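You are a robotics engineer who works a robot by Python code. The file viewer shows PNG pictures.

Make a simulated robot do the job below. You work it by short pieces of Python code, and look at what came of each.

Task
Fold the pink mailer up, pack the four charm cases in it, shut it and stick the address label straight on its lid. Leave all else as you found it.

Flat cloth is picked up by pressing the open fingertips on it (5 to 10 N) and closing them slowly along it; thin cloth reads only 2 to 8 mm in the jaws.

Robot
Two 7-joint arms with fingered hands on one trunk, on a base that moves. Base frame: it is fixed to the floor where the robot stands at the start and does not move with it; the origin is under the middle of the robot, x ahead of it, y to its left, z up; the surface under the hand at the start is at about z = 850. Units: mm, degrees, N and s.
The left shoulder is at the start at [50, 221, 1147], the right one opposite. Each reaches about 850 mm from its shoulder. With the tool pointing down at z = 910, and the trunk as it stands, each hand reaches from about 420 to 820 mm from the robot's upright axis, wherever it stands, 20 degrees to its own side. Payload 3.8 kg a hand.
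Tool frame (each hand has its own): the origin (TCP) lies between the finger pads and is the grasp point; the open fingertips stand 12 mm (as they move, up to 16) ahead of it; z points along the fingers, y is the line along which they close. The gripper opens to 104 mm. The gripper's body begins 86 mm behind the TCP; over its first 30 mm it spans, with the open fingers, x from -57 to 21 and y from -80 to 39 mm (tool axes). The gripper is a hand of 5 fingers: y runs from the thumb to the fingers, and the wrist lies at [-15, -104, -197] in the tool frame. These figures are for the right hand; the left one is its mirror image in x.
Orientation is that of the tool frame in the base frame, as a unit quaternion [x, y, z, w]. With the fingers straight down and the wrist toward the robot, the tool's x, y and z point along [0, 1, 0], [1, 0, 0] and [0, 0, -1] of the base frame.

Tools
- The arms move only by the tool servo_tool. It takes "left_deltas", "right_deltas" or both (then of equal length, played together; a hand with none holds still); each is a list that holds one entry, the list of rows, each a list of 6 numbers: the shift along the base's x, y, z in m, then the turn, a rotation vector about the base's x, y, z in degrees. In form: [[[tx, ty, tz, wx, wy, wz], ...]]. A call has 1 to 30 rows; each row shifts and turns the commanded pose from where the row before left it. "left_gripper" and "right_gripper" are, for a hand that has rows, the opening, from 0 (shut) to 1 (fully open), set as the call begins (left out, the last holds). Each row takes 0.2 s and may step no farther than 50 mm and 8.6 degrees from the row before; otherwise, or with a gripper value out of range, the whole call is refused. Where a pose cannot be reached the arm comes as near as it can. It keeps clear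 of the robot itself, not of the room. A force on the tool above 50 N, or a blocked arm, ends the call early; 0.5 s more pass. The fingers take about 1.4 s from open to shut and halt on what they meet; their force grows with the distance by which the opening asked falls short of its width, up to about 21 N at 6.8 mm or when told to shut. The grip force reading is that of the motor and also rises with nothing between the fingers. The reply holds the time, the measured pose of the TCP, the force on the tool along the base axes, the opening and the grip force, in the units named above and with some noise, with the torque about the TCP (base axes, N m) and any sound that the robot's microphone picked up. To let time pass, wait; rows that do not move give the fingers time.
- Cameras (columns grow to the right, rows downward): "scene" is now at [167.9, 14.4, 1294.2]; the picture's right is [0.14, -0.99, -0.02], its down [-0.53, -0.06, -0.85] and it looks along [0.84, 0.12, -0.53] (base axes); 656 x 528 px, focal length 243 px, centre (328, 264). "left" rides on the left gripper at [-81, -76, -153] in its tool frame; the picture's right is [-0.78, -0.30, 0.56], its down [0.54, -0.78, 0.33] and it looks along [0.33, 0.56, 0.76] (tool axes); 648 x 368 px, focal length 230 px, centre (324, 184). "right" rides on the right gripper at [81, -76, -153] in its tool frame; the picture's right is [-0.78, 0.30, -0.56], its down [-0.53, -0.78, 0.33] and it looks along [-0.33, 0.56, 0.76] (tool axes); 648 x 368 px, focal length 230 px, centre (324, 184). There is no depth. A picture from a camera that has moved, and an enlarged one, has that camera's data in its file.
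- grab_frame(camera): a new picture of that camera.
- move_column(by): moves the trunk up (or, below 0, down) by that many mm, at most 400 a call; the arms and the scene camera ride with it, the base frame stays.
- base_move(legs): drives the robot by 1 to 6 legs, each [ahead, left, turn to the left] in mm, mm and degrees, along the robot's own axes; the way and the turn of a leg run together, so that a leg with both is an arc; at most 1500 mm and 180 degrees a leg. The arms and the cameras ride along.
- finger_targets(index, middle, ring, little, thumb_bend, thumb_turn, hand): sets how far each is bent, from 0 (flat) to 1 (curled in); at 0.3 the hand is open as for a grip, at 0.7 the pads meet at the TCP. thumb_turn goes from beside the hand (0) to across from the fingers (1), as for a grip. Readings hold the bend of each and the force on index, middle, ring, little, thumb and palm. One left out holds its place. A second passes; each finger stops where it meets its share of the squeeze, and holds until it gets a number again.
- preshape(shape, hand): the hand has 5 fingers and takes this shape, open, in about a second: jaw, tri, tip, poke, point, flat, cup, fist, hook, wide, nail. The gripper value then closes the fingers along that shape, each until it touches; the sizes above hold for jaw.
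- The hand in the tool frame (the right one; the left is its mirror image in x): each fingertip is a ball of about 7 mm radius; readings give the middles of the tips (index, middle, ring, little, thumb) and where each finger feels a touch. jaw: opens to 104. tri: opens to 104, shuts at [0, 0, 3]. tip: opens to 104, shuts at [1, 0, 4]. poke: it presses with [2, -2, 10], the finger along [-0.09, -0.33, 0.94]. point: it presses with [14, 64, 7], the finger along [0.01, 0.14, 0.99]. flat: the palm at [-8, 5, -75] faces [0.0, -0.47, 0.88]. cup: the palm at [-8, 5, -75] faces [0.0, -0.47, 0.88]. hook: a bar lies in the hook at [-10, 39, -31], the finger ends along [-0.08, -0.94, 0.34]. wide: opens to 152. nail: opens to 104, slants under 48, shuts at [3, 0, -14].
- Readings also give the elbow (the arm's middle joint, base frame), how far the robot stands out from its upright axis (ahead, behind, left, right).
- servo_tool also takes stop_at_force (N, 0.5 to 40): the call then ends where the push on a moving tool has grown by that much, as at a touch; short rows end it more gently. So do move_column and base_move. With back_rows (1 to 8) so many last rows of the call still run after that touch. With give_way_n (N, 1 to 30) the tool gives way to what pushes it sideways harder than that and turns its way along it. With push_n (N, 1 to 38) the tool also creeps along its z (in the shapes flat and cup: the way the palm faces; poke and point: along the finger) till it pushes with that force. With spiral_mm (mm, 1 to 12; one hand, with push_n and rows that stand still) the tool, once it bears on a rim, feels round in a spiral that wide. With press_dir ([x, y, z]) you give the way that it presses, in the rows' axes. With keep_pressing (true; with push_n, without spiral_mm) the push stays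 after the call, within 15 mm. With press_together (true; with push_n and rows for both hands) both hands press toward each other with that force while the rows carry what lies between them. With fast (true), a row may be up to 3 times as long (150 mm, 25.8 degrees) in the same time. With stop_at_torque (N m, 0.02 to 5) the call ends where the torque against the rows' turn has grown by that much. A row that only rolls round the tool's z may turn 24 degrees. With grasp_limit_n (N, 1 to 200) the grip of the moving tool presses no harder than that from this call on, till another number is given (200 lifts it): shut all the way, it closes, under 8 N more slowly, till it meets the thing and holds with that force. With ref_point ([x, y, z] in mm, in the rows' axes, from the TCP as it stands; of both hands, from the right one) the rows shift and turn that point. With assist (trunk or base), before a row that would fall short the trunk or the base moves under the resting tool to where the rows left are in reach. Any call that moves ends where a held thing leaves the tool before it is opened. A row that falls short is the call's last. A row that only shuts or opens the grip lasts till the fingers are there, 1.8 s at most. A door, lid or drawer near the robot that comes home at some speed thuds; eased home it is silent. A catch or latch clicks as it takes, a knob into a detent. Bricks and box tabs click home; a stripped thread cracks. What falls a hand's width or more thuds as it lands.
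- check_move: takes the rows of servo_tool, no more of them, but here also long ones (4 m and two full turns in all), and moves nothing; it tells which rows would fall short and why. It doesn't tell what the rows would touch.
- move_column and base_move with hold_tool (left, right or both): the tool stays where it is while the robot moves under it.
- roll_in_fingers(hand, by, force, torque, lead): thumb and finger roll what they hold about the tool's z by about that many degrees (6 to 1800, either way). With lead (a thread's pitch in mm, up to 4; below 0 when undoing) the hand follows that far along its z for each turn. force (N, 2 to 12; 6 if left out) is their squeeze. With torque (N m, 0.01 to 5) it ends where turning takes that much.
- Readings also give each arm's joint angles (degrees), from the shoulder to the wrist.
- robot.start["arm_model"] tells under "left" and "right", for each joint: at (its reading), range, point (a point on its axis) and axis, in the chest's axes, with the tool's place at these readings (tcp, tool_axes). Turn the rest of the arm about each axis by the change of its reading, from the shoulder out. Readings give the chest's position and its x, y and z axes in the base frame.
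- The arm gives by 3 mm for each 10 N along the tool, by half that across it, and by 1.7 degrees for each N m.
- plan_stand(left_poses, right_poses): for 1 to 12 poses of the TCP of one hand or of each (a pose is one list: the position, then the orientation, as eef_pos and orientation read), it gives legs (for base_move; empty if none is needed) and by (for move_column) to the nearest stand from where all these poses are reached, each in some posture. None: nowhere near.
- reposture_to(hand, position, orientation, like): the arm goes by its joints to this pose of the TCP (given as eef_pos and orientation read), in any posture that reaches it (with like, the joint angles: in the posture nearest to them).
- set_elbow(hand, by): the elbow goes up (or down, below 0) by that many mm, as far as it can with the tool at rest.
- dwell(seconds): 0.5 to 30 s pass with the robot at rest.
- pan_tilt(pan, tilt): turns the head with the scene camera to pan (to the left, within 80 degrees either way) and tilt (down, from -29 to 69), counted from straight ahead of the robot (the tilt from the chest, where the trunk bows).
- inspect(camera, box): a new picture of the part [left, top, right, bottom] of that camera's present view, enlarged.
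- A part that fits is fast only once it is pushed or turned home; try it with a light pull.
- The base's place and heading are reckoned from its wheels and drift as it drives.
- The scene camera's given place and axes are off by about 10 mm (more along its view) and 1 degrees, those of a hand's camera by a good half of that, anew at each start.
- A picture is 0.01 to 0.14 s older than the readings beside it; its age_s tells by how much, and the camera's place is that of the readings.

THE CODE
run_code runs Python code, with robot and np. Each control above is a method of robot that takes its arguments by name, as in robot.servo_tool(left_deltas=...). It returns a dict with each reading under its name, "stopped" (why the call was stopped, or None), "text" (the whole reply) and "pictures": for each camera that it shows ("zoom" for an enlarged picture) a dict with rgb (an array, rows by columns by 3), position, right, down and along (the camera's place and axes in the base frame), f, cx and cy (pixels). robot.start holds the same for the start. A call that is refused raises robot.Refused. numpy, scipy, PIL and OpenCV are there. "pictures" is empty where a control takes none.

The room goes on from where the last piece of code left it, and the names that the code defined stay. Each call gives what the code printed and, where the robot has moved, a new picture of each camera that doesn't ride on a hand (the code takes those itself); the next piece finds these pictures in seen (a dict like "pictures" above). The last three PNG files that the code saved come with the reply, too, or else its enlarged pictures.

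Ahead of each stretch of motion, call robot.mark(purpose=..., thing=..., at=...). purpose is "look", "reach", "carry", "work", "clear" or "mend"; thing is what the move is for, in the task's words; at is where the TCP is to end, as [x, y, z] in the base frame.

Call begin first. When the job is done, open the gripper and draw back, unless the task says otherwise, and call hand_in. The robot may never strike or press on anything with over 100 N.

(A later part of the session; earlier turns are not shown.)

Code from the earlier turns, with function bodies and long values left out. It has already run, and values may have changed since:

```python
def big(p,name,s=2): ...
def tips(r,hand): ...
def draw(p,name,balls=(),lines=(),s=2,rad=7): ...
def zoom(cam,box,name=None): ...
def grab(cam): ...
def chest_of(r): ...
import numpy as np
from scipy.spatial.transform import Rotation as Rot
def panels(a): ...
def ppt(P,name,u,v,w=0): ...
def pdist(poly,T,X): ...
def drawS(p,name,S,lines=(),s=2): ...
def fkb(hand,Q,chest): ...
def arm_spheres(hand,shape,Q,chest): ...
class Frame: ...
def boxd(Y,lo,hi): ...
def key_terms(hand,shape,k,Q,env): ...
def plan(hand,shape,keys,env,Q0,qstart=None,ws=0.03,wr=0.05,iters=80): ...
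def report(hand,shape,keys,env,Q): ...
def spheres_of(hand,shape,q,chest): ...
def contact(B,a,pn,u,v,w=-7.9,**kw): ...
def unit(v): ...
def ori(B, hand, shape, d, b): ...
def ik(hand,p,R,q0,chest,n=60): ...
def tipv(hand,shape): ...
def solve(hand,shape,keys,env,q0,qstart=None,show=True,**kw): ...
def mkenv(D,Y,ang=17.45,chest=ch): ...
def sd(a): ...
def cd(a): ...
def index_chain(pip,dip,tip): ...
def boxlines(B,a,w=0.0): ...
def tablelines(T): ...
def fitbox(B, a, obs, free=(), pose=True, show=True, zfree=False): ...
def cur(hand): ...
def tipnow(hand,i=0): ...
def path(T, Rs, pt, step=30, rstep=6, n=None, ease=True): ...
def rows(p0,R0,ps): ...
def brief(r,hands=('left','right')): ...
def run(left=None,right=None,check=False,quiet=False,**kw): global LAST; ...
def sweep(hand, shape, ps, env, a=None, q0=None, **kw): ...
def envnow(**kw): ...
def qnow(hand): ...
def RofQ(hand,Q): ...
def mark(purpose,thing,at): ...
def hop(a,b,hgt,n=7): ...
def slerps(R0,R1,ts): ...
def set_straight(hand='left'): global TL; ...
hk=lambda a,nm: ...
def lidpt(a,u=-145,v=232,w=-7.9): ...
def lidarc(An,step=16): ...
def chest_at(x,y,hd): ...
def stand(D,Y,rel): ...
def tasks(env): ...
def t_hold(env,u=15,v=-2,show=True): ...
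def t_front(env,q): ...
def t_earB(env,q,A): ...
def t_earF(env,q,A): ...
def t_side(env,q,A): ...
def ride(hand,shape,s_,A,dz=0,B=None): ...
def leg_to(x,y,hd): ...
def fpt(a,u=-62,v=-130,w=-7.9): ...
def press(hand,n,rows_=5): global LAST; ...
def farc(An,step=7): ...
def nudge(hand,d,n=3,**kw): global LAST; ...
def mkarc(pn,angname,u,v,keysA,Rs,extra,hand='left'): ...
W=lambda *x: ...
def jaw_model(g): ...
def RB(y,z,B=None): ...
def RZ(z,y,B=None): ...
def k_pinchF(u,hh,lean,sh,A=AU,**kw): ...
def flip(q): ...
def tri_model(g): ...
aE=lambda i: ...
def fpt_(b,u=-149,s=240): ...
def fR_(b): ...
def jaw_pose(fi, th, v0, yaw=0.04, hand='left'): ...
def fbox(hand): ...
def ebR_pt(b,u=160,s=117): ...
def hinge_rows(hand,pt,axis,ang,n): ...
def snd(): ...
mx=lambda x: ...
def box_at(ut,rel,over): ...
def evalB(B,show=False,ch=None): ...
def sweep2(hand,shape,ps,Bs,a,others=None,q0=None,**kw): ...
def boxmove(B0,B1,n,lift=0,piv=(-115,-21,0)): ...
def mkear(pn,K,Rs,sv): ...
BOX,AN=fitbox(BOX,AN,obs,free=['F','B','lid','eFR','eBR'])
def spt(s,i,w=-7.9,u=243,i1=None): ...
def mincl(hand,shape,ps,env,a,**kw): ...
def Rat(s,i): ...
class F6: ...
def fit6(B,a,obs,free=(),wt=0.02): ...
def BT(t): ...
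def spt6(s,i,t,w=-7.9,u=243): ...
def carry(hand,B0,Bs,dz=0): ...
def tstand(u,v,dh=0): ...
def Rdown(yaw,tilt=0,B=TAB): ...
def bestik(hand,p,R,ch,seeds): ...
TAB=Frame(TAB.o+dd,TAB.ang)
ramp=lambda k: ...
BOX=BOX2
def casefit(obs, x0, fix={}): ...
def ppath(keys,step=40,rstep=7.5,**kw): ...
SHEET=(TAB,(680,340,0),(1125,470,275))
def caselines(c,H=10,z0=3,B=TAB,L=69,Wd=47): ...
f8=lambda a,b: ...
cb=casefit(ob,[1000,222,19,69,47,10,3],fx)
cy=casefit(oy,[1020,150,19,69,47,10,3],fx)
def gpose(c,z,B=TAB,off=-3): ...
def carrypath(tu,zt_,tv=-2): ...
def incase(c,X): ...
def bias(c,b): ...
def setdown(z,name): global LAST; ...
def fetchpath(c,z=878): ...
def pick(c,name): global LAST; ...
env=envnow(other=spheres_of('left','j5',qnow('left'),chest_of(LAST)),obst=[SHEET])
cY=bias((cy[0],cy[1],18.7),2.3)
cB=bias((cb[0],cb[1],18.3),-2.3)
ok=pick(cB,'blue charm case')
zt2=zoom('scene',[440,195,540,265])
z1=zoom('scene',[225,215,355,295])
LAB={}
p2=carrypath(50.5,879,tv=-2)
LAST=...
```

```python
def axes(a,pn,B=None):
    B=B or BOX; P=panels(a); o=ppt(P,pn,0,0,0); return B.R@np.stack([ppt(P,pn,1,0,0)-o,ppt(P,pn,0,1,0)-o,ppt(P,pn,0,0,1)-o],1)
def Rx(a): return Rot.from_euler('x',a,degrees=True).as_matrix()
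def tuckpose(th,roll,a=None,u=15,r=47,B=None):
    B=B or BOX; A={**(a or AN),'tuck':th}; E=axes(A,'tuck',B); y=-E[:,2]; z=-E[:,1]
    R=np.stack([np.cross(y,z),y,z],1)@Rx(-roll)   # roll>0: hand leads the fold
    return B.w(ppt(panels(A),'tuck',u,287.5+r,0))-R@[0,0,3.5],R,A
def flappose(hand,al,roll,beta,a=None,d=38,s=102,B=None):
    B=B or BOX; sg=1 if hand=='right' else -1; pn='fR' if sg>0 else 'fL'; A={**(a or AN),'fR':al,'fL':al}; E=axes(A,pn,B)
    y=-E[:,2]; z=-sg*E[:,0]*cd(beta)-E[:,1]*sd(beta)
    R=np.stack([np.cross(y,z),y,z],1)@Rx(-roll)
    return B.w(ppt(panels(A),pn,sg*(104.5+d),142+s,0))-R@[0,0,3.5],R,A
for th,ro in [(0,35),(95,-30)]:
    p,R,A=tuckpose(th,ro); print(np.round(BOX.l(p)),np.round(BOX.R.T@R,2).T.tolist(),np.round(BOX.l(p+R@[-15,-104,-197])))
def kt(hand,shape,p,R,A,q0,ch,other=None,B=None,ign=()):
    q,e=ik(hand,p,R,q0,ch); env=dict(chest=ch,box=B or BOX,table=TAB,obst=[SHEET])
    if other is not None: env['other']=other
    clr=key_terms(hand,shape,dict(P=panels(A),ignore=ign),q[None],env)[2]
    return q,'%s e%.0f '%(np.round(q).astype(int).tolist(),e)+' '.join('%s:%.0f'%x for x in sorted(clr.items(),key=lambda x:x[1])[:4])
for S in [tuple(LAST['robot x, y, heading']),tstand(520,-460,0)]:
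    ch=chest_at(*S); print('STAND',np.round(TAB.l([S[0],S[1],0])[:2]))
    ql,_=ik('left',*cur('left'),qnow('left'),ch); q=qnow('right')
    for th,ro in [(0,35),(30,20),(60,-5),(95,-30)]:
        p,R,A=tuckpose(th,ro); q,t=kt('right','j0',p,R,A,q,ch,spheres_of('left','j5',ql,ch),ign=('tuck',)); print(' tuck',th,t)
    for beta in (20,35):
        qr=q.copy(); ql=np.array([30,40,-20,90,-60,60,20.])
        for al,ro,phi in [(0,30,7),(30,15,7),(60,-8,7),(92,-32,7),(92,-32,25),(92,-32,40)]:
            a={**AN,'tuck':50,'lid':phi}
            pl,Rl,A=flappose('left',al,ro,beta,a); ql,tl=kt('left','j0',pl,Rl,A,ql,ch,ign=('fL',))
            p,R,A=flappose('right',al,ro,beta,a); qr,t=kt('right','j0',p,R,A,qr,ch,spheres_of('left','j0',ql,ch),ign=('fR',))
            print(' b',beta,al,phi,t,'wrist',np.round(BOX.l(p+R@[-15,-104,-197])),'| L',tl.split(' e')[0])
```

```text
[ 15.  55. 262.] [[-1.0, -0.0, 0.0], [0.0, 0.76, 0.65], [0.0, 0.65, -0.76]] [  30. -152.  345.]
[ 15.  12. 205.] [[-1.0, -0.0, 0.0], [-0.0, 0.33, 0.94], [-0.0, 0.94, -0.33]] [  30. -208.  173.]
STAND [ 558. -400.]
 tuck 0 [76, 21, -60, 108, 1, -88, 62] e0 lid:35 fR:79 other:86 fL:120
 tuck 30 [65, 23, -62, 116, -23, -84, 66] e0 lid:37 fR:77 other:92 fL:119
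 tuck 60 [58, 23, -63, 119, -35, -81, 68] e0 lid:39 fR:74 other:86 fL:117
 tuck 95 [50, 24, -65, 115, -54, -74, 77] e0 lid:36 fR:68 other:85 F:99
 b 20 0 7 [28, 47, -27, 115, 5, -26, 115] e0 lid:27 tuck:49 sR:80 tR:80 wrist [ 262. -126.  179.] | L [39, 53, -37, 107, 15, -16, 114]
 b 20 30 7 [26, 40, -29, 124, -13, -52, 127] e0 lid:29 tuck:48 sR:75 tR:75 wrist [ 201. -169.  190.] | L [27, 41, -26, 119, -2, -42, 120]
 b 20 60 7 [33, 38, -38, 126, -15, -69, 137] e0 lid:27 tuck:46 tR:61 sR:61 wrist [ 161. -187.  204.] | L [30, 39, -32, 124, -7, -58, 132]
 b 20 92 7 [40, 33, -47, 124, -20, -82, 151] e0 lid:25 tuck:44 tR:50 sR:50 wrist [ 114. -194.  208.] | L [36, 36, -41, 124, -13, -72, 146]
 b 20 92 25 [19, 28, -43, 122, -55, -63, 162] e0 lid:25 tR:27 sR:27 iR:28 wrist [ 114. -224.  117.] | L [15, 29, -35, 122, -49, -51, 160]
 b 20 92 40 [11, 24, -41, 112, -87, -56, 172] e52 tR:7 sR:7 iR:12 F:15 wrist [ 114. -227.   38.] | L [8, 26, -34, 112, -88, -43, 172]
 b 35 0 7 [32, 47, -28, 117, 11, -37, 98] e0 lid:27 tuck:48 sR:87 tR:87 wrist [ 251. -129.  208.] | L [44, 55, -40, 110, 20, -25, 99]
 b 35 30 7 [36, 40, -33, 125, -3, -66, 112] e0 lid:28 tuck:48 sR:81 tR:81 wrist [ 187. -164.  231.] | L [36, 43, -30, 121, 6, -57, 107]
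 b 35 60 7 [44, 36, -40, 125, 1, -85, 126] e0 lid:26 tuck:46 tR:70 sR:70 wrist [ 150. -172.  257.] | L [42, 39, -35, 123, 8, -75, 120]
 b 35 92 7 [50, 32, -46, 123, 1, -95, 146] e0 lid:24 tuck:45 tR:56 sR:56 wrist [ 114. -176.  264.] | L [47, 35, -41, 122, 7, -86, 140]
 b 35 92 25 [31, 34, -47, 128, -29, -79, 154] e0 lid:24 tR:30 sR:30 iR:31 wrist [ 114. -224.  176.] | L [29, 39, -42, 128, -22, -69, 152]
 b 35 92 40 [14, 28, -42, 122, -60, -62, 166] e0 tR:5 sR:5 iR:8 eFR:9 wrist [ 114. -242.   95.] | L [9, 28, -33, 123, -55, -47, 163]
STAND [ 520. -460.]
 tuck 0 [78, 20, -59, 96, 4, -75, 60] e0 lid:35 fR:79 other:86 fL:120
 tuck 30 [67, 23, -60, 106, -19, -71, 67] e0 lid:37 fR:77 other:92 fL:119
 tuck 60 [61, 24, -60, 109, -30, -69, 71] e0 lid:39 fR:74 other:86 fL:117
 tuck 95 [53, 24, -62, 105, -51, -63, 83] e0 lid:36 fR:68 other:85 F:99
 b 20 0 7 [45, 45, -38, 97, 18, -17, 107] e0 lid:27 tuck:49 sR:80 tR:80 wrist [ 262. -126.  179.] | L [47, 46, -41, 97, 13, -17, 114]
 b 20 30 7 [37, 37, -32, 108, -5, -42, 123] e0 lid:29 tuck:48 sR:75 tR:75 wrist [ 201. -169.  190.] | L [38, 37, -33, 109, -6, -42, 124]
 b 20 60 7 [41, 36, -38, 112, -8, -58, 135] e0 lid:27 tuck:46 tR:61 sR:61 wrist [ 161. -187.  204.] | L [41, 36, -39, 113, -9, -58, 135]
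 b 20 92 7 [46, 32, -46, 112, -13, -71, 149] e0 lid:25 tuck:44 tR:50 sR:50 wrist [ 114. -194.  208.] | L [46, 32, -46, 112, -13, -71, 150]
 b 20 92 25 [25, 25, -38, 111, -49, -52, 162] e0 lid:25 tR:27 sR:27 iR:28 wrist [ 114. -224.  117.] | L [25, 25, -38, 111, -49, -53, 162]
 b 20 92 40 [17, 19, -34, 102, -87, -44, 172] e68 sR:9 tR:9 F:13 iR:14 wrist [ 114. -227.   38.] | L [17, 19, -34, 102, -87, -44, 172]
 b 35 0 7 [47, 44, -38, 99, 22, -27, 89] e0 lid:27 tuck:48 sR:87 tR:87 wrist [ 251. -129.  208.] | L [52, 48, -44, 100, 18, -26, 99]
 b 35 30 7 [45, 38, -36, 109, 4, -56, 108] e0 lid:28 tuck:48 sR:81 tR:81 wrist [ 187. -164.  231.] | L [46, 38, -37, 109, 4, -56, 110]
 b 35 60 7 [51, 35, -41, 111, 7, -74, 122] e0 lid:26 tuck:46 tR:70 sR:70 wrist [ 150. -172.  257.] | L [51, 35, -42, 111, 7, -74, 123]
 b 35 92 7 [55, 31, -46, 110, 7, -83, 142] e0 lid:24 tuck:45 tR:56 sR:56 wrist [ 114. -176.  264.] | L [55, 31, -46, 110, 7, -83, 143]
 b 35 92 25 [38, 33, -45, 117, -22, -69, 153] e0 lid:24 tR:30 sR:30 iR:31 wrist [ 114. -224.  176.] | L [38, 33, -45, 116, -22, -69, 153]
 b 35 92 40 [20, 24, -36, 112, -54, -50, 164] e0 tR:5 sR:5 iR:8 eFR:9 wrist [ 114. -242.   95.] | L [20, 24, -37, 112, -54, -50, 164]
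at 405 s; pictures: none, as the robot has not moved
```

```python
mark('clear','blue charm case',cur('right')[0]+[0,0,70])
LAST=robot.servo_tool(right_deltas=[[[0,0,0.0005,0,0,0]]],right_gripper=0.53)
pc,Rc=cur('right')
pg,Rg,_=tuckpose(0,33); pp=pg-Rg[:,2]*45
Rm=slerps(Rc,Rg,[0.1,0.55,0.95])
keys=[(pc,Rc),(BOX.w((44,-4,65)),Rc),(BOX.w((38,-12,125)),Rm[0]),(BOX.w((24,-25,230)),Rm[1]),(BOX.w((15,0,296)),Rm[2]),(pp,Rg)]
p1=ppath(keys,step=[20,35,42,35,20])
env=envnow(other=spheres_of('left','j5',qnow('left'),chest_of(LAST)),obst=[SHEET])
sweep('right','j55',p1[1:]+[(pg,Rg)],env,a=AN)
run(right=p1,check=True)
mark('reach','tuck of the lid',pg)
run(right=p1)
pr_=grab('right'); draw(pr_,'a.png',lines=boxlines(BOX,AN),balls=list(tips(LAST,'right')))
pl_=grab('left'); draw(pl_,'b.png',lines=boxlines(BOX,AN),balls=list(tips(LAST,'right')))
z1=zoom('scene',[180,80,390,300]); draw(z1,'c.png',lines=boxlines(BOX,AN))
```

```text
right sweep 12 [('-ikerr', (-0.0, 11)), ('tR', (12.4, 0)), ('iR', (12.4, 0)), ('tuck', (13.2, 11)), ('eBR', (16.3, 0)), ('sR', (18.9, 0))] q end [82, 23, -64, 108, 7, -89, 66]
rows 12 max step {'right': (np.float64(40.9), np.float64(7.2))}
['every row is in reach']
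t 409.0 stopped None [('left_touch', [[-6.9, 6.9, 4.2], [10.1, 5.5, 3.0], [27.0, 2.8, -0.2], None, [-1.2, -4.4, 1.1]])]
  left tip(box) [-105.4  -29.6   29.2] F [0.6, 0.1, 1.5] ff [10.4, 3.7, 1.5, 0.1, 15.2, 0.0] w 7.7 q [88, 40, -83, 81, -74, 72, 118]
  right tip(box) [  8.7  57.4 316. ] F [-0.7, -0.5, 0.1] ff [0.0, 0.1, 0.1, 0.0, 0.0, 0.1] w 55.1 q [81, 20, -58, 112, 7, -96, 61]
  extra: ['left_touch: [[-6.9, 6.9, 4.2], [10.1, 5.5, 3.0], [27.0, 2.8, -0.2], -, [-1.2, -4.4, 1.1]]', "right joints allow a turn about the tool's z of: [30.0, -230.0]"]
at 409 s; pictures: scene, a.png, b.png, c.png
```

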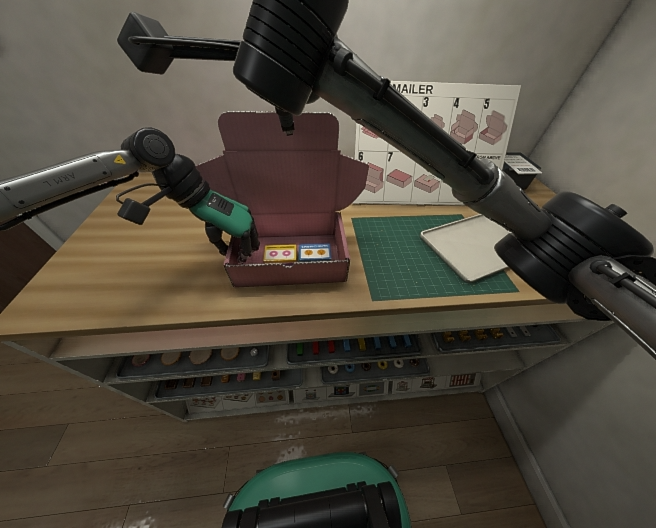

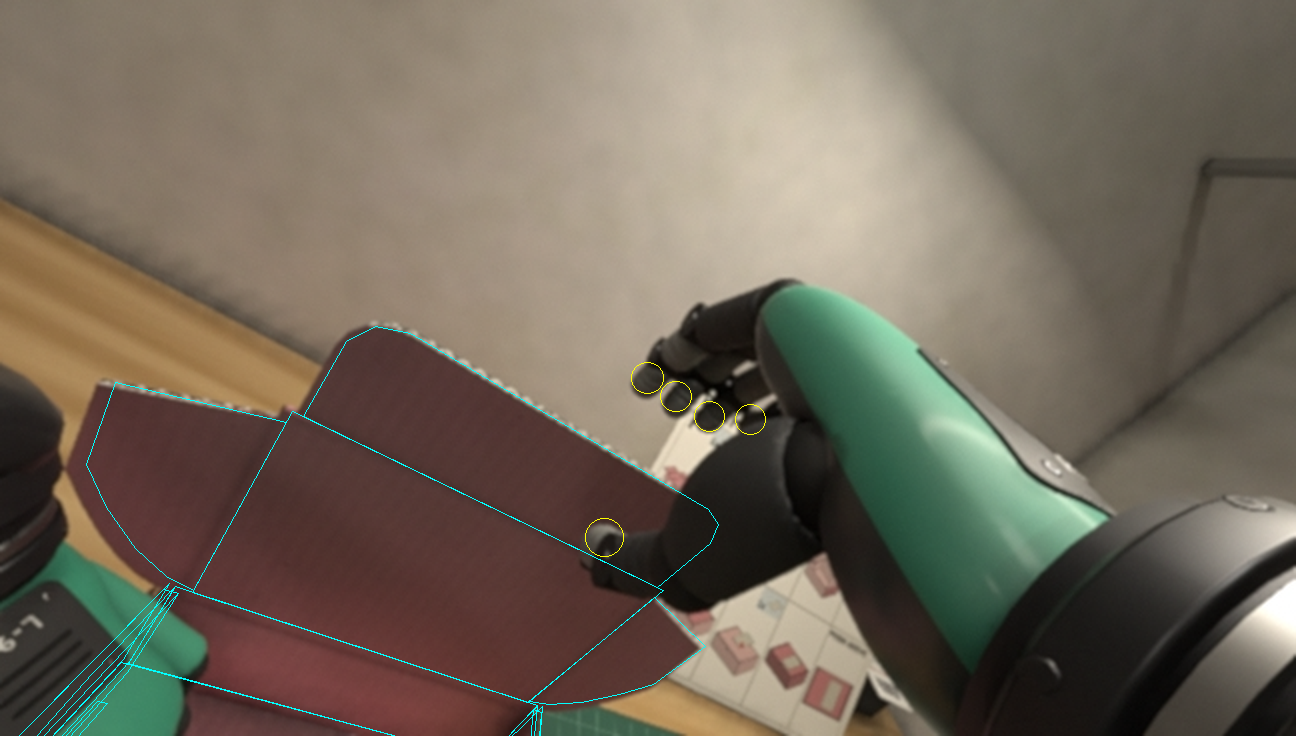

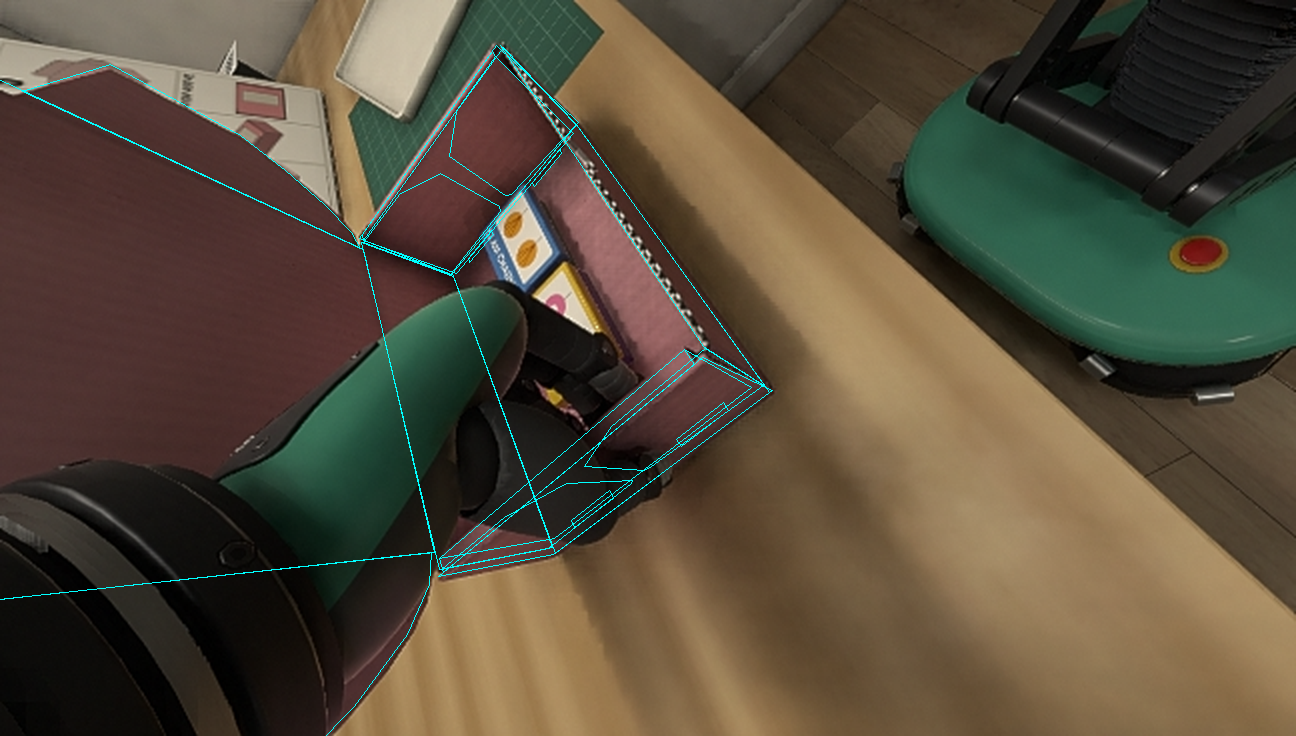

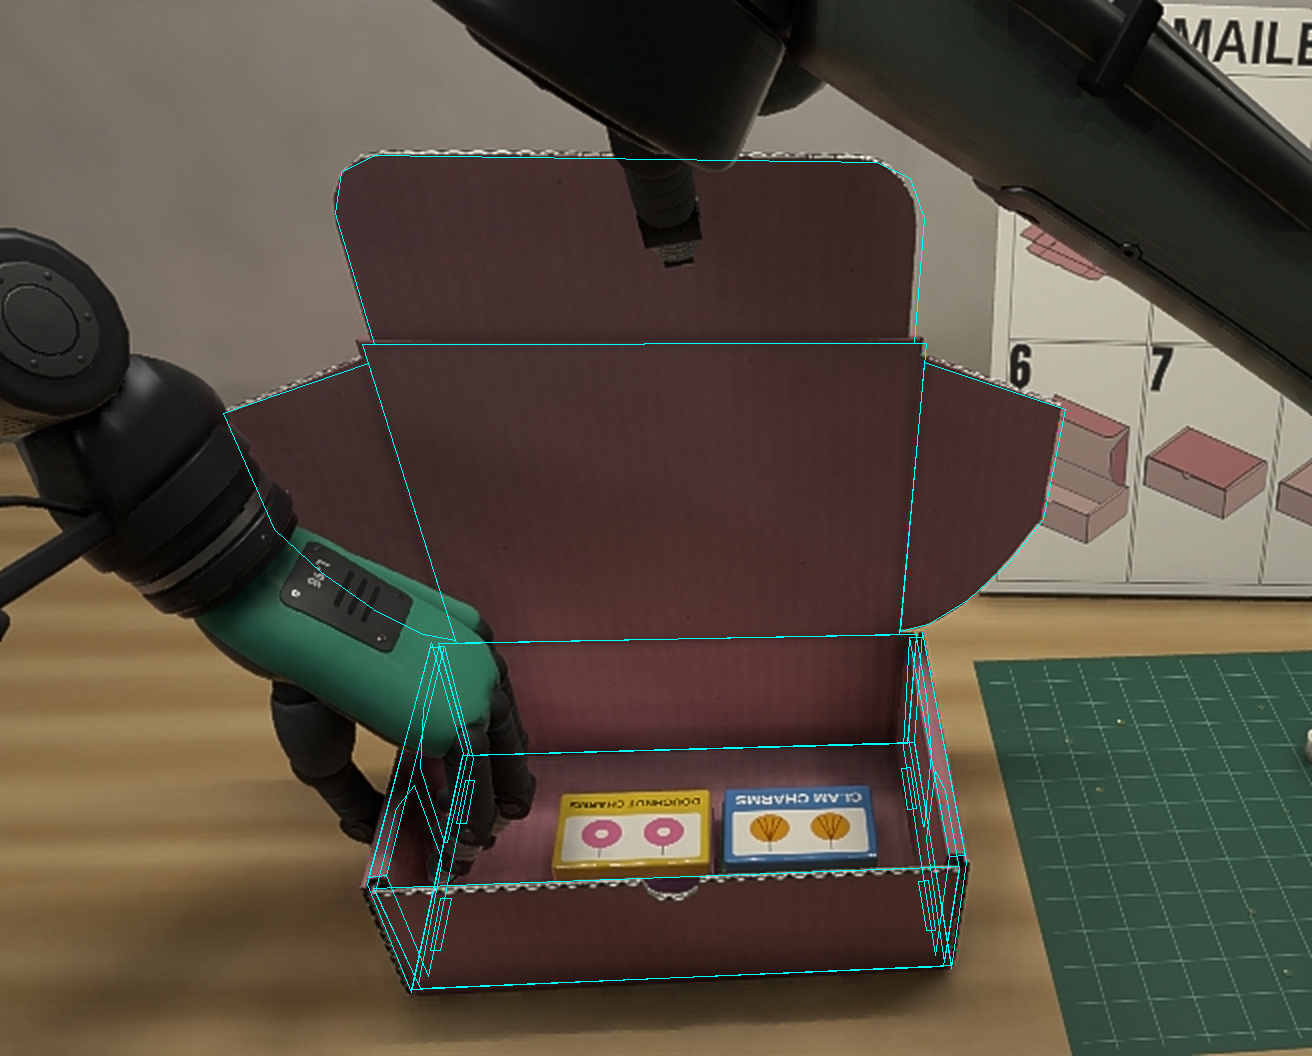

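```python
obs=[(pr_,103,380,'fL',-164,260,0),(pr_,66,468,'fL',-164,207,0),(z1,226,411,'fL',-164,260,0),(z1,1061,407,'fR',164,260,0),(pl_,113,66,'fR',164,260,0),(pr_,702,650,'fR',164,260,0),
(z1,358,340,'lid',-104.5,287.5,0),(z1,922,339,'lid',104.5,287.5,0),(pr_,286,407,'lid',-104.5,287.5,0)]
_,A2=fitbox(BOX,{**AN,'fL':0,'fR':0},obs,free=['fL','fR','lid'],pose=False)
mark('work','pink mailer',cur('left')[0]); press('left',13,3)
mark('reach','tuck of the lid',pg)
run(right=ppath([cur('right'),(pg,Rg)],step=14),right_gripper=0.25,grasp_limit_n=200,quiet=True)
LAST=robot.servo_tool(right_deltas=[[[0.]*6]],right_gripper=0.0); brief(LAST)
print(fbox('right'),fbox('left'),BOX.l(cur('right')[0]))
pr_=grab('right'); draw(pr_,'a.png',lines=boxlines(BOX,AN),balls=list(tips(LAST,'right')))
```

```text
box [516.8 224.  850.9] 6.1 {'fL': 5.0, 'fR': 2.1, 'lid': 6.0} res [3.6 5.3 3.  2.2 1.5 3.1 2.  1.4 4.6]
t 409.8 stopped None [('left_touch', [[-7.3, 6.1, 3.3], [9.7, 3.8, 3.2], [27.2, 2.6, -0.2], None, [-0.9, -3.8, 1.9]])]
  left tip(box) [-104.5  -29.5   29.2] F [-1.0, 1.3, 11.3] ff [10.7, 3.6, 1.4, 0.0, 17.6, 0.1] w 8.0 q [88, 40, -83, 81, -74, 72, 118]
  extra: ['left_mean force: [-1.02, 1.04, 7.31]', 'left_still pressing with: 13', 'left_touch: [[-7.3, 6.1, 3.3], [9.7, 3.8, 3.2], [27.2, 2.6, -0.2], -, [-0.9, -3.8, 1.9]]', 'right_mean force: [0.17, 0.2, -0.22]', "left joints allow a turn about the tool's z of: [300.0, -40.0]"]
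t 413.4 stopped None [('left_touch', [[-8.5, 5.5, 3.6], [9.8, 3.8, 2.3], [27.0, 1.5, -1.3], None, [-0.3, -4.0, 2.0]]), ('right_touch', [[6.0, 3.8, -0.9], [-11.3, 2.0, 2.2], [-26.6, 5.0, -1.7], [-42.6, 10.4, -10.1], [-0.1, -3.2, 4.2]])]
  left tip(box) [-105.3  -29.3   30.1] F [0.1, 0.5, 12.5] ff [13.0, 3.2, 1.3, 0.0, 18.5, 0.0] w 8.7 q [87, 40, -83, 81, -74, 72, 118]
  right tip(box) [  8.6  64.2 264.1] F [-1.4, 0.3, 0.9] ff [8.7, 5.3, 2.8, 1.1, 17.8, 0.1] w 0.0 q [78, 21, -60, 107, 4, -89, 62]
  extra: ['left_mean force: [-1.12, 1.62, 12.01]', 'left_still pressing with: 13', 'left_touch: [[-8.5, 5.5, 3.6], [9.8, 3.8, 2.3], [27.0, 1.5, -1.3], -, [-0.3, -4.0, 2.0]]', 'right_mean force: [-0.09, 0.13, 0.63]', 'right_touch: [[6.0, 3.8, -0.9], [-11.3, 2.0, 2.2], [-26.6, 5.0, -1.7], [-42.6, 10.4, -10.1], [-0.1, -3.2, 4.2]]', "right joints allow a turn about the tool's z of: [70.0, -230.0]"]
[-0.1 -0.1  0.6] [-1.7 -0.9 12. ] [ 14.9  55.9 262.6]
at 413 s; pictures: scene, a.png
```

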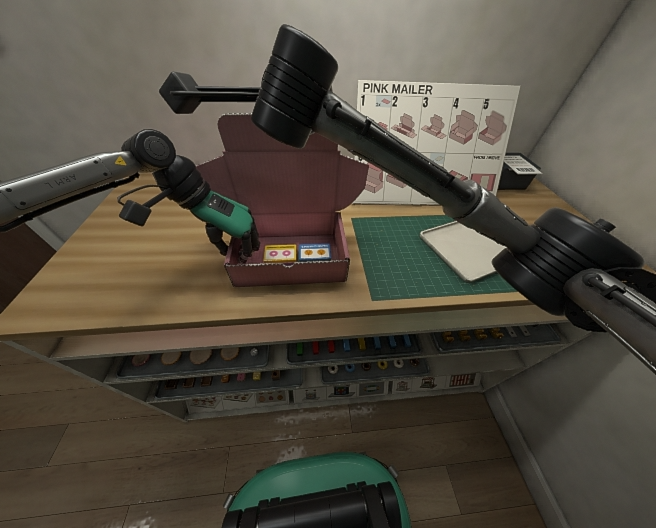

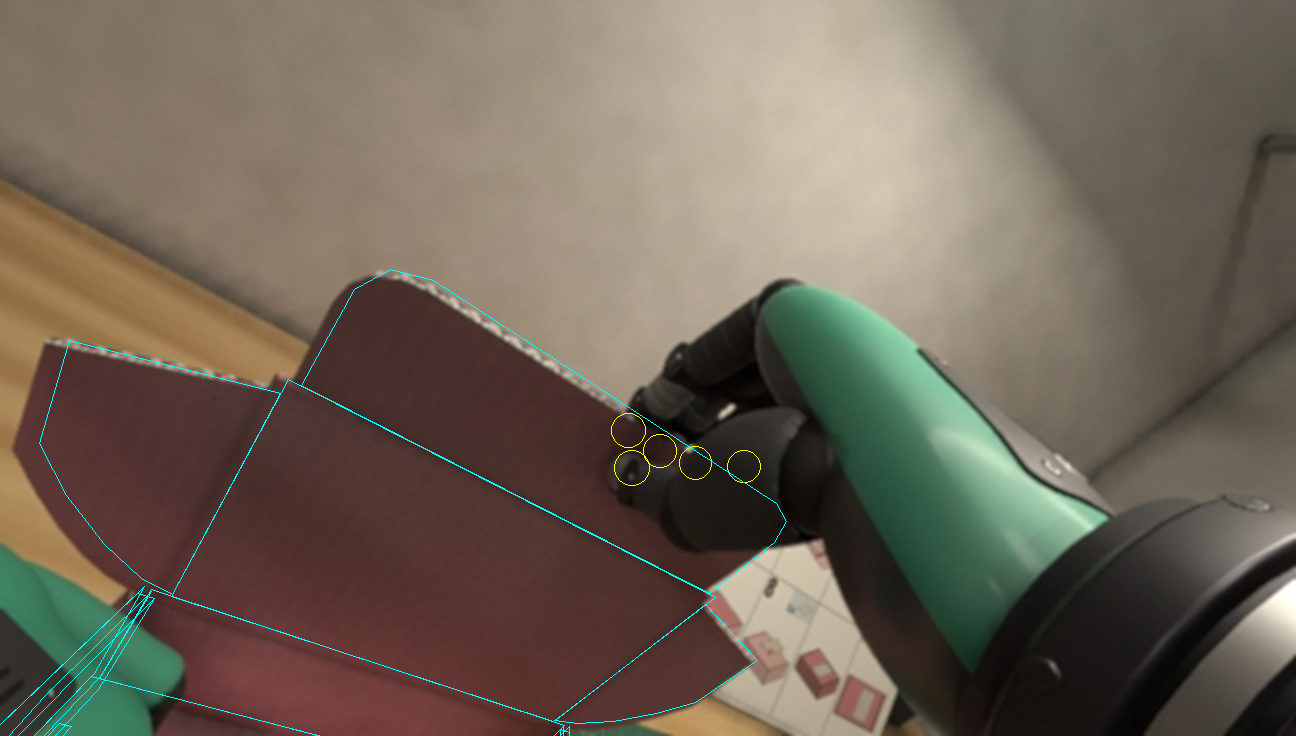

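```python
AN.update(lid=6,fL=5,fR=0)
rollT=lambda th:np.interp(th,[0,25,60,97],[33,25,-2,-28])
def tuckpath(ths,bias=1.5):
    o=[]
    for th in ths:
        p,R,A=tuckpose(th,rollT(th),a={**AN,'lid':7}); o.append((p-[0,0,bias*min(1,th/10)],R))
    return o
ps=tuckpath(np.arange(5,46,5))
run(right=ps,check=True)
mark('work','tuck of the lid',tuckpath([97])[0][0])
run(right=ps,stop_at_force=22)
print(fbox('right'),fbox('left'),BOX.l(cur('right')[0]))
pr_=grab('right'); draw(pr_,'a.png',lines=boxlines(BOX,{**AN,'tuck':45}),balls=list(tips(LAST,'right')))
```

```text
rows 9 max step {'right': (np.float64(5.2), np.float64(3.4))}
['every row is in reach']
t 415.8 stopped None [('left_touch', [[-7.7, 6.2, 3.7], [10.2, 3.8, 3.7], [27.0, 1.4, 0.2], None, [0.1, -3.7, 2.2]]), ('right_touch', [[6.6, 3.8, 1.3], [-9.9, 2.6, 2.7], [-27.2, 5.5, -1.9], [-42.0, 10.5, -11.1], [0.2, -0.9, 5.4]])]
  left tip(box) [-105.4  -29.8   29.9] F [1.8, 2.0, 12.9] ff [11.1, 3.2, 1.4, 0.1, 18.5, 0.1] w 8.6 q [87, 40, -83, 81, -74, 72, 117]
  right tip(box) [  9.5  24.8 253.2] F [-3.7, -1.1, 11.4] ff [9.7, 9.4, 4.0, 3.9, 21.9, 0.1] w 0.0 q [72, 28, -73, 118, -26, -86, 76]
  extra: ['left_still pressing with: 13', 'left_touch: [[-7.7, 6.2, 3.7], [10.2, 3.8, 3.7], [27.0, 1.4, 0.2], -, [0.1, -3.7, 2.2]]', 'right_touch: [[6.6, 3.8, 1.3], [-9.9, 2.6, 2.7], [-27.2, 5.5, -1.9], [-42.0, 10.5, -11.1], [0.2, -0.9, 5.4]]', "right joints allow a turn about the tool's z of: [90.0, -290.0]"]
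[ 0.7 -3.8 11.4] [-1.8  2.  12.9] [ 15.6  18.9 248.8]
at 416 s; pictures: scene, a.png
```

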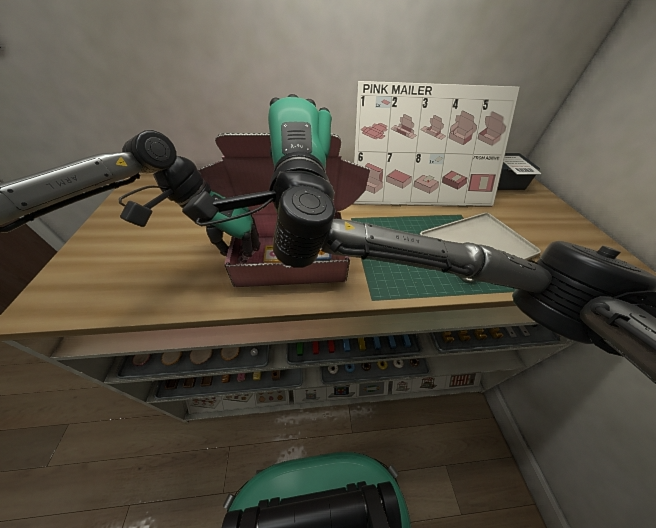

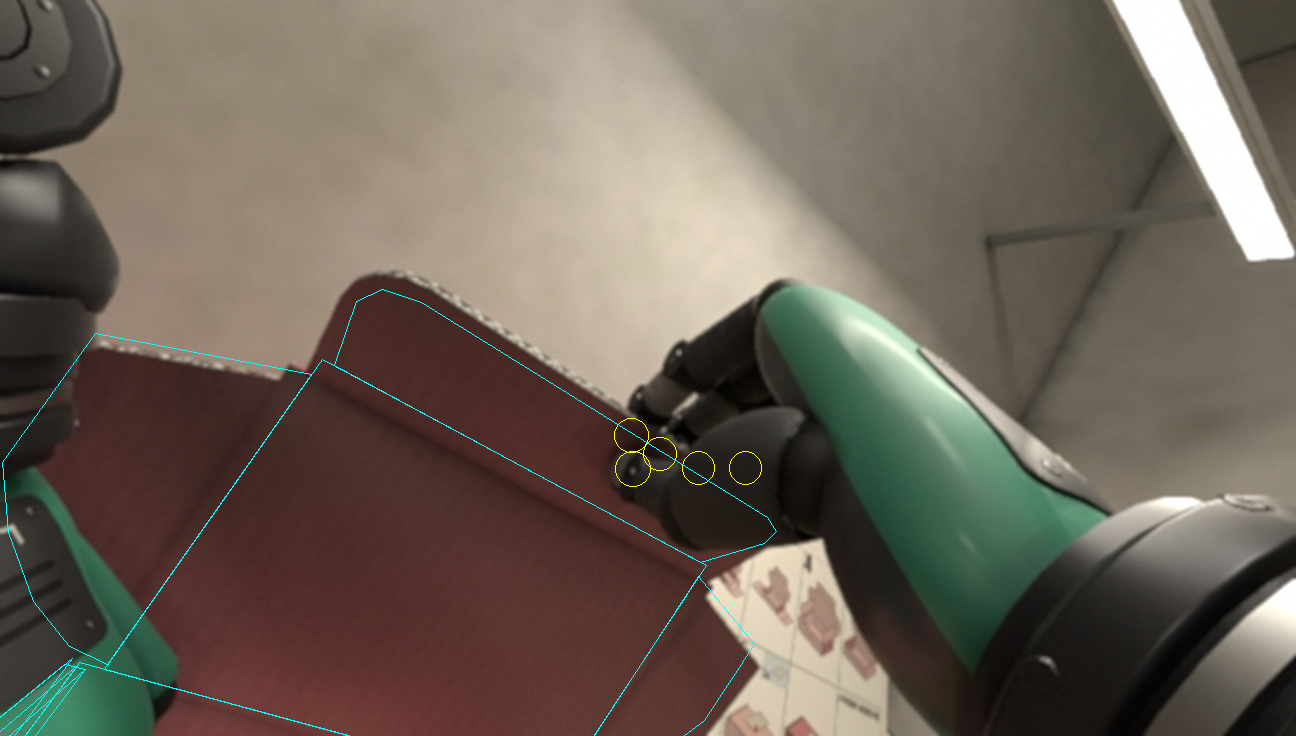

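```python
pl_=grab('left'); draw(pl_,'b.png',lines=boxlines(BOX,{**AN,'tuck':45}))
z1=zoom('scene',[180,100,390,300]); draw(z1,'c.png',lines=boxlines(BOX,{**AN,'tuck':45}))
```

```text
at 416 s; pictures: b.png, c.png
```

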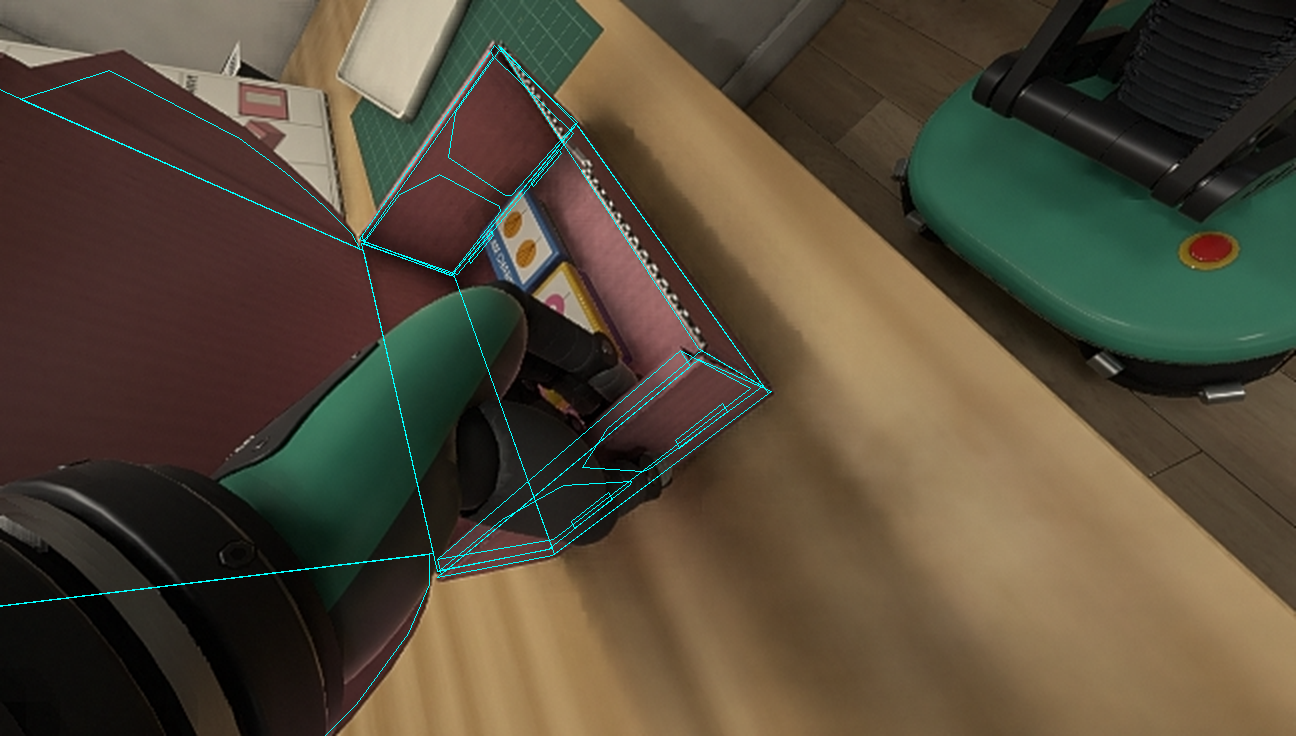

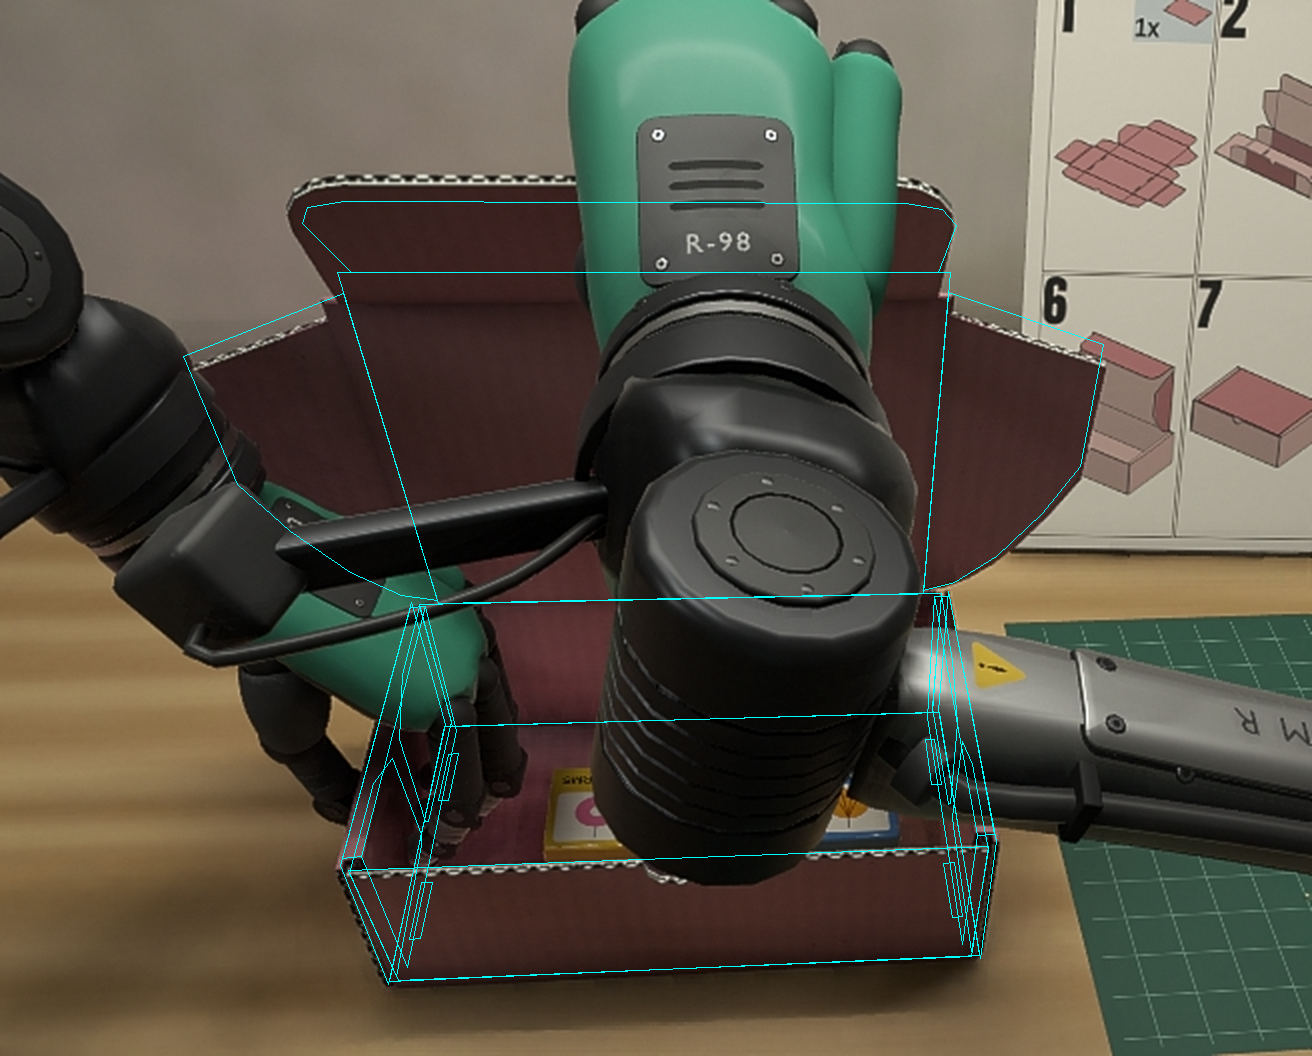

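```python
obs=[(z1,192,368,'fL',-164,260,0),(z1,1105,364,'fR',164,260,0),(pl_,124,50,'fR',164,260,0),(pl_,32,68,'fR',104.5,280,0),
(z1,323,298,'lid',-104.5,287.5,0),(z1,950,294,'lid',104.5,287.5,0),(z1,330,180,'tuck',-82,351,0),(z1,905,181,'tuck',82,351,0),(pr_,392,273,'tuck',-82,351,0),(pr_,288,364,'lid',-104.5,287.5,0)]
_,A2=fitbox(BOX,{**AN,'tuck':30},obs,free=['lid','tuck'],pose=False)
P=panels(A2); T=np.linalg.inv(P['tuck'][1]); 
print([np.round((T@np.r_[BOX.l(t),1])[:3],1) for t in tips(LAST,'right')], BOX.l(cur('right')[0]), BOX.l(ps[-1][0]))
```

```text
box [516.8 224.  850.9] 6.1 {'lid': 12.1, 'tuck': 26.0} res [ 7.   1.5  1.4  3.   2.3  2.2  0.9  1.  13.5  6.6]
[array([  9.5, 335.9,  -5.6]), array([ 25.9, 334.2,  -7.3]), array([ 43.2, 339.5,  -6.2]), array([ 57.8, 353.2,  -5.6]), array([ 15. , 330.9,   5.8])] [ 15.6  18.9 248.8] [ 15.   22.5 242.9]
at 416 s; pictures: none, as the robot has not moved
```

```python
pprev=tuckpath([45])[0]
ps=tuckpath(list(np.arange(51,97,6))+[98])
D=rows(*pprev,ps)
LAST=robot.servo_tool(right_deltas=[D],stop_at_force=12); brief(LAST)
print(fbox('right'),fbox('left'),BOX.l(cur('right')[0]),BOX.l(ps[-1][0]))
pl_=grab('left'); draw(pl_,'b.png',lines=boxlines(BOX,{**AN,'tuck':95}))
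z1=zoom('scene',[180,100,390,300]); draw(z1,'c.png',lines=boxlines(BOX,{**AN,'tuck':95}))
pr_=grab('right'); draw(pr_,'a.png',lines=boxlines(BOX,{**AN,'tuck':95}),balls=list(tips(LAST,'right')))
```

```text
t 418.3 stopped None [('left_touch', [[-7.0, 6.4, 3.9], [10.4, 4.9, 2.2], [26.6, 1.9, -1.4], None, [0.2, -3.9, 1.1]]), ('right_touch', [[6.4, 0.8, 3.5], [-15.6, 4.3, 10.2], None, None, [0.3, -3.2, 0.4]])]
  left tip(box) [-105.4  -30.6   29.3] F [0.2, 2.5, 12.8] ff [11.3, 3.3, 1.6, 0.0, 19.0, 0.1] w 8.8 q [88, 40, -83, 81, -74, 72, 118]
  right tip(box) [  8.8  14.3 212.9] F [-1.8, -1.2, 9.2] ff [10.8, 18.4, 0.0, 0.0, 19.4, 0.1] w 0.0 q [67, 29, -84, 113, -53, -85, 90]
  extra: ['left_still pressing with: 13', 'left_touch: [[-7.0, 6.4, 3.9], [10.4, 4.9, 2.2], [26.6, 1.9, -1.4], -, [0.2, -3.9, 1.1]]', 'right_touch: [[6.4, 0.8, 3.5], [-15.6, 4.3, 10.2], -, -, [0.3, -3.2, 0.4]]', "right joints allow a turn about the tool's z of: [130.0, -320.0]"]
[ 1.  -1.9  9.2] [-2.5  0.5 12.8] [ 14.7  10.3 208.3] [ 15.   12.7 201.2]
at 418 s; pictures: scene, b.png, c.png, a.png
```

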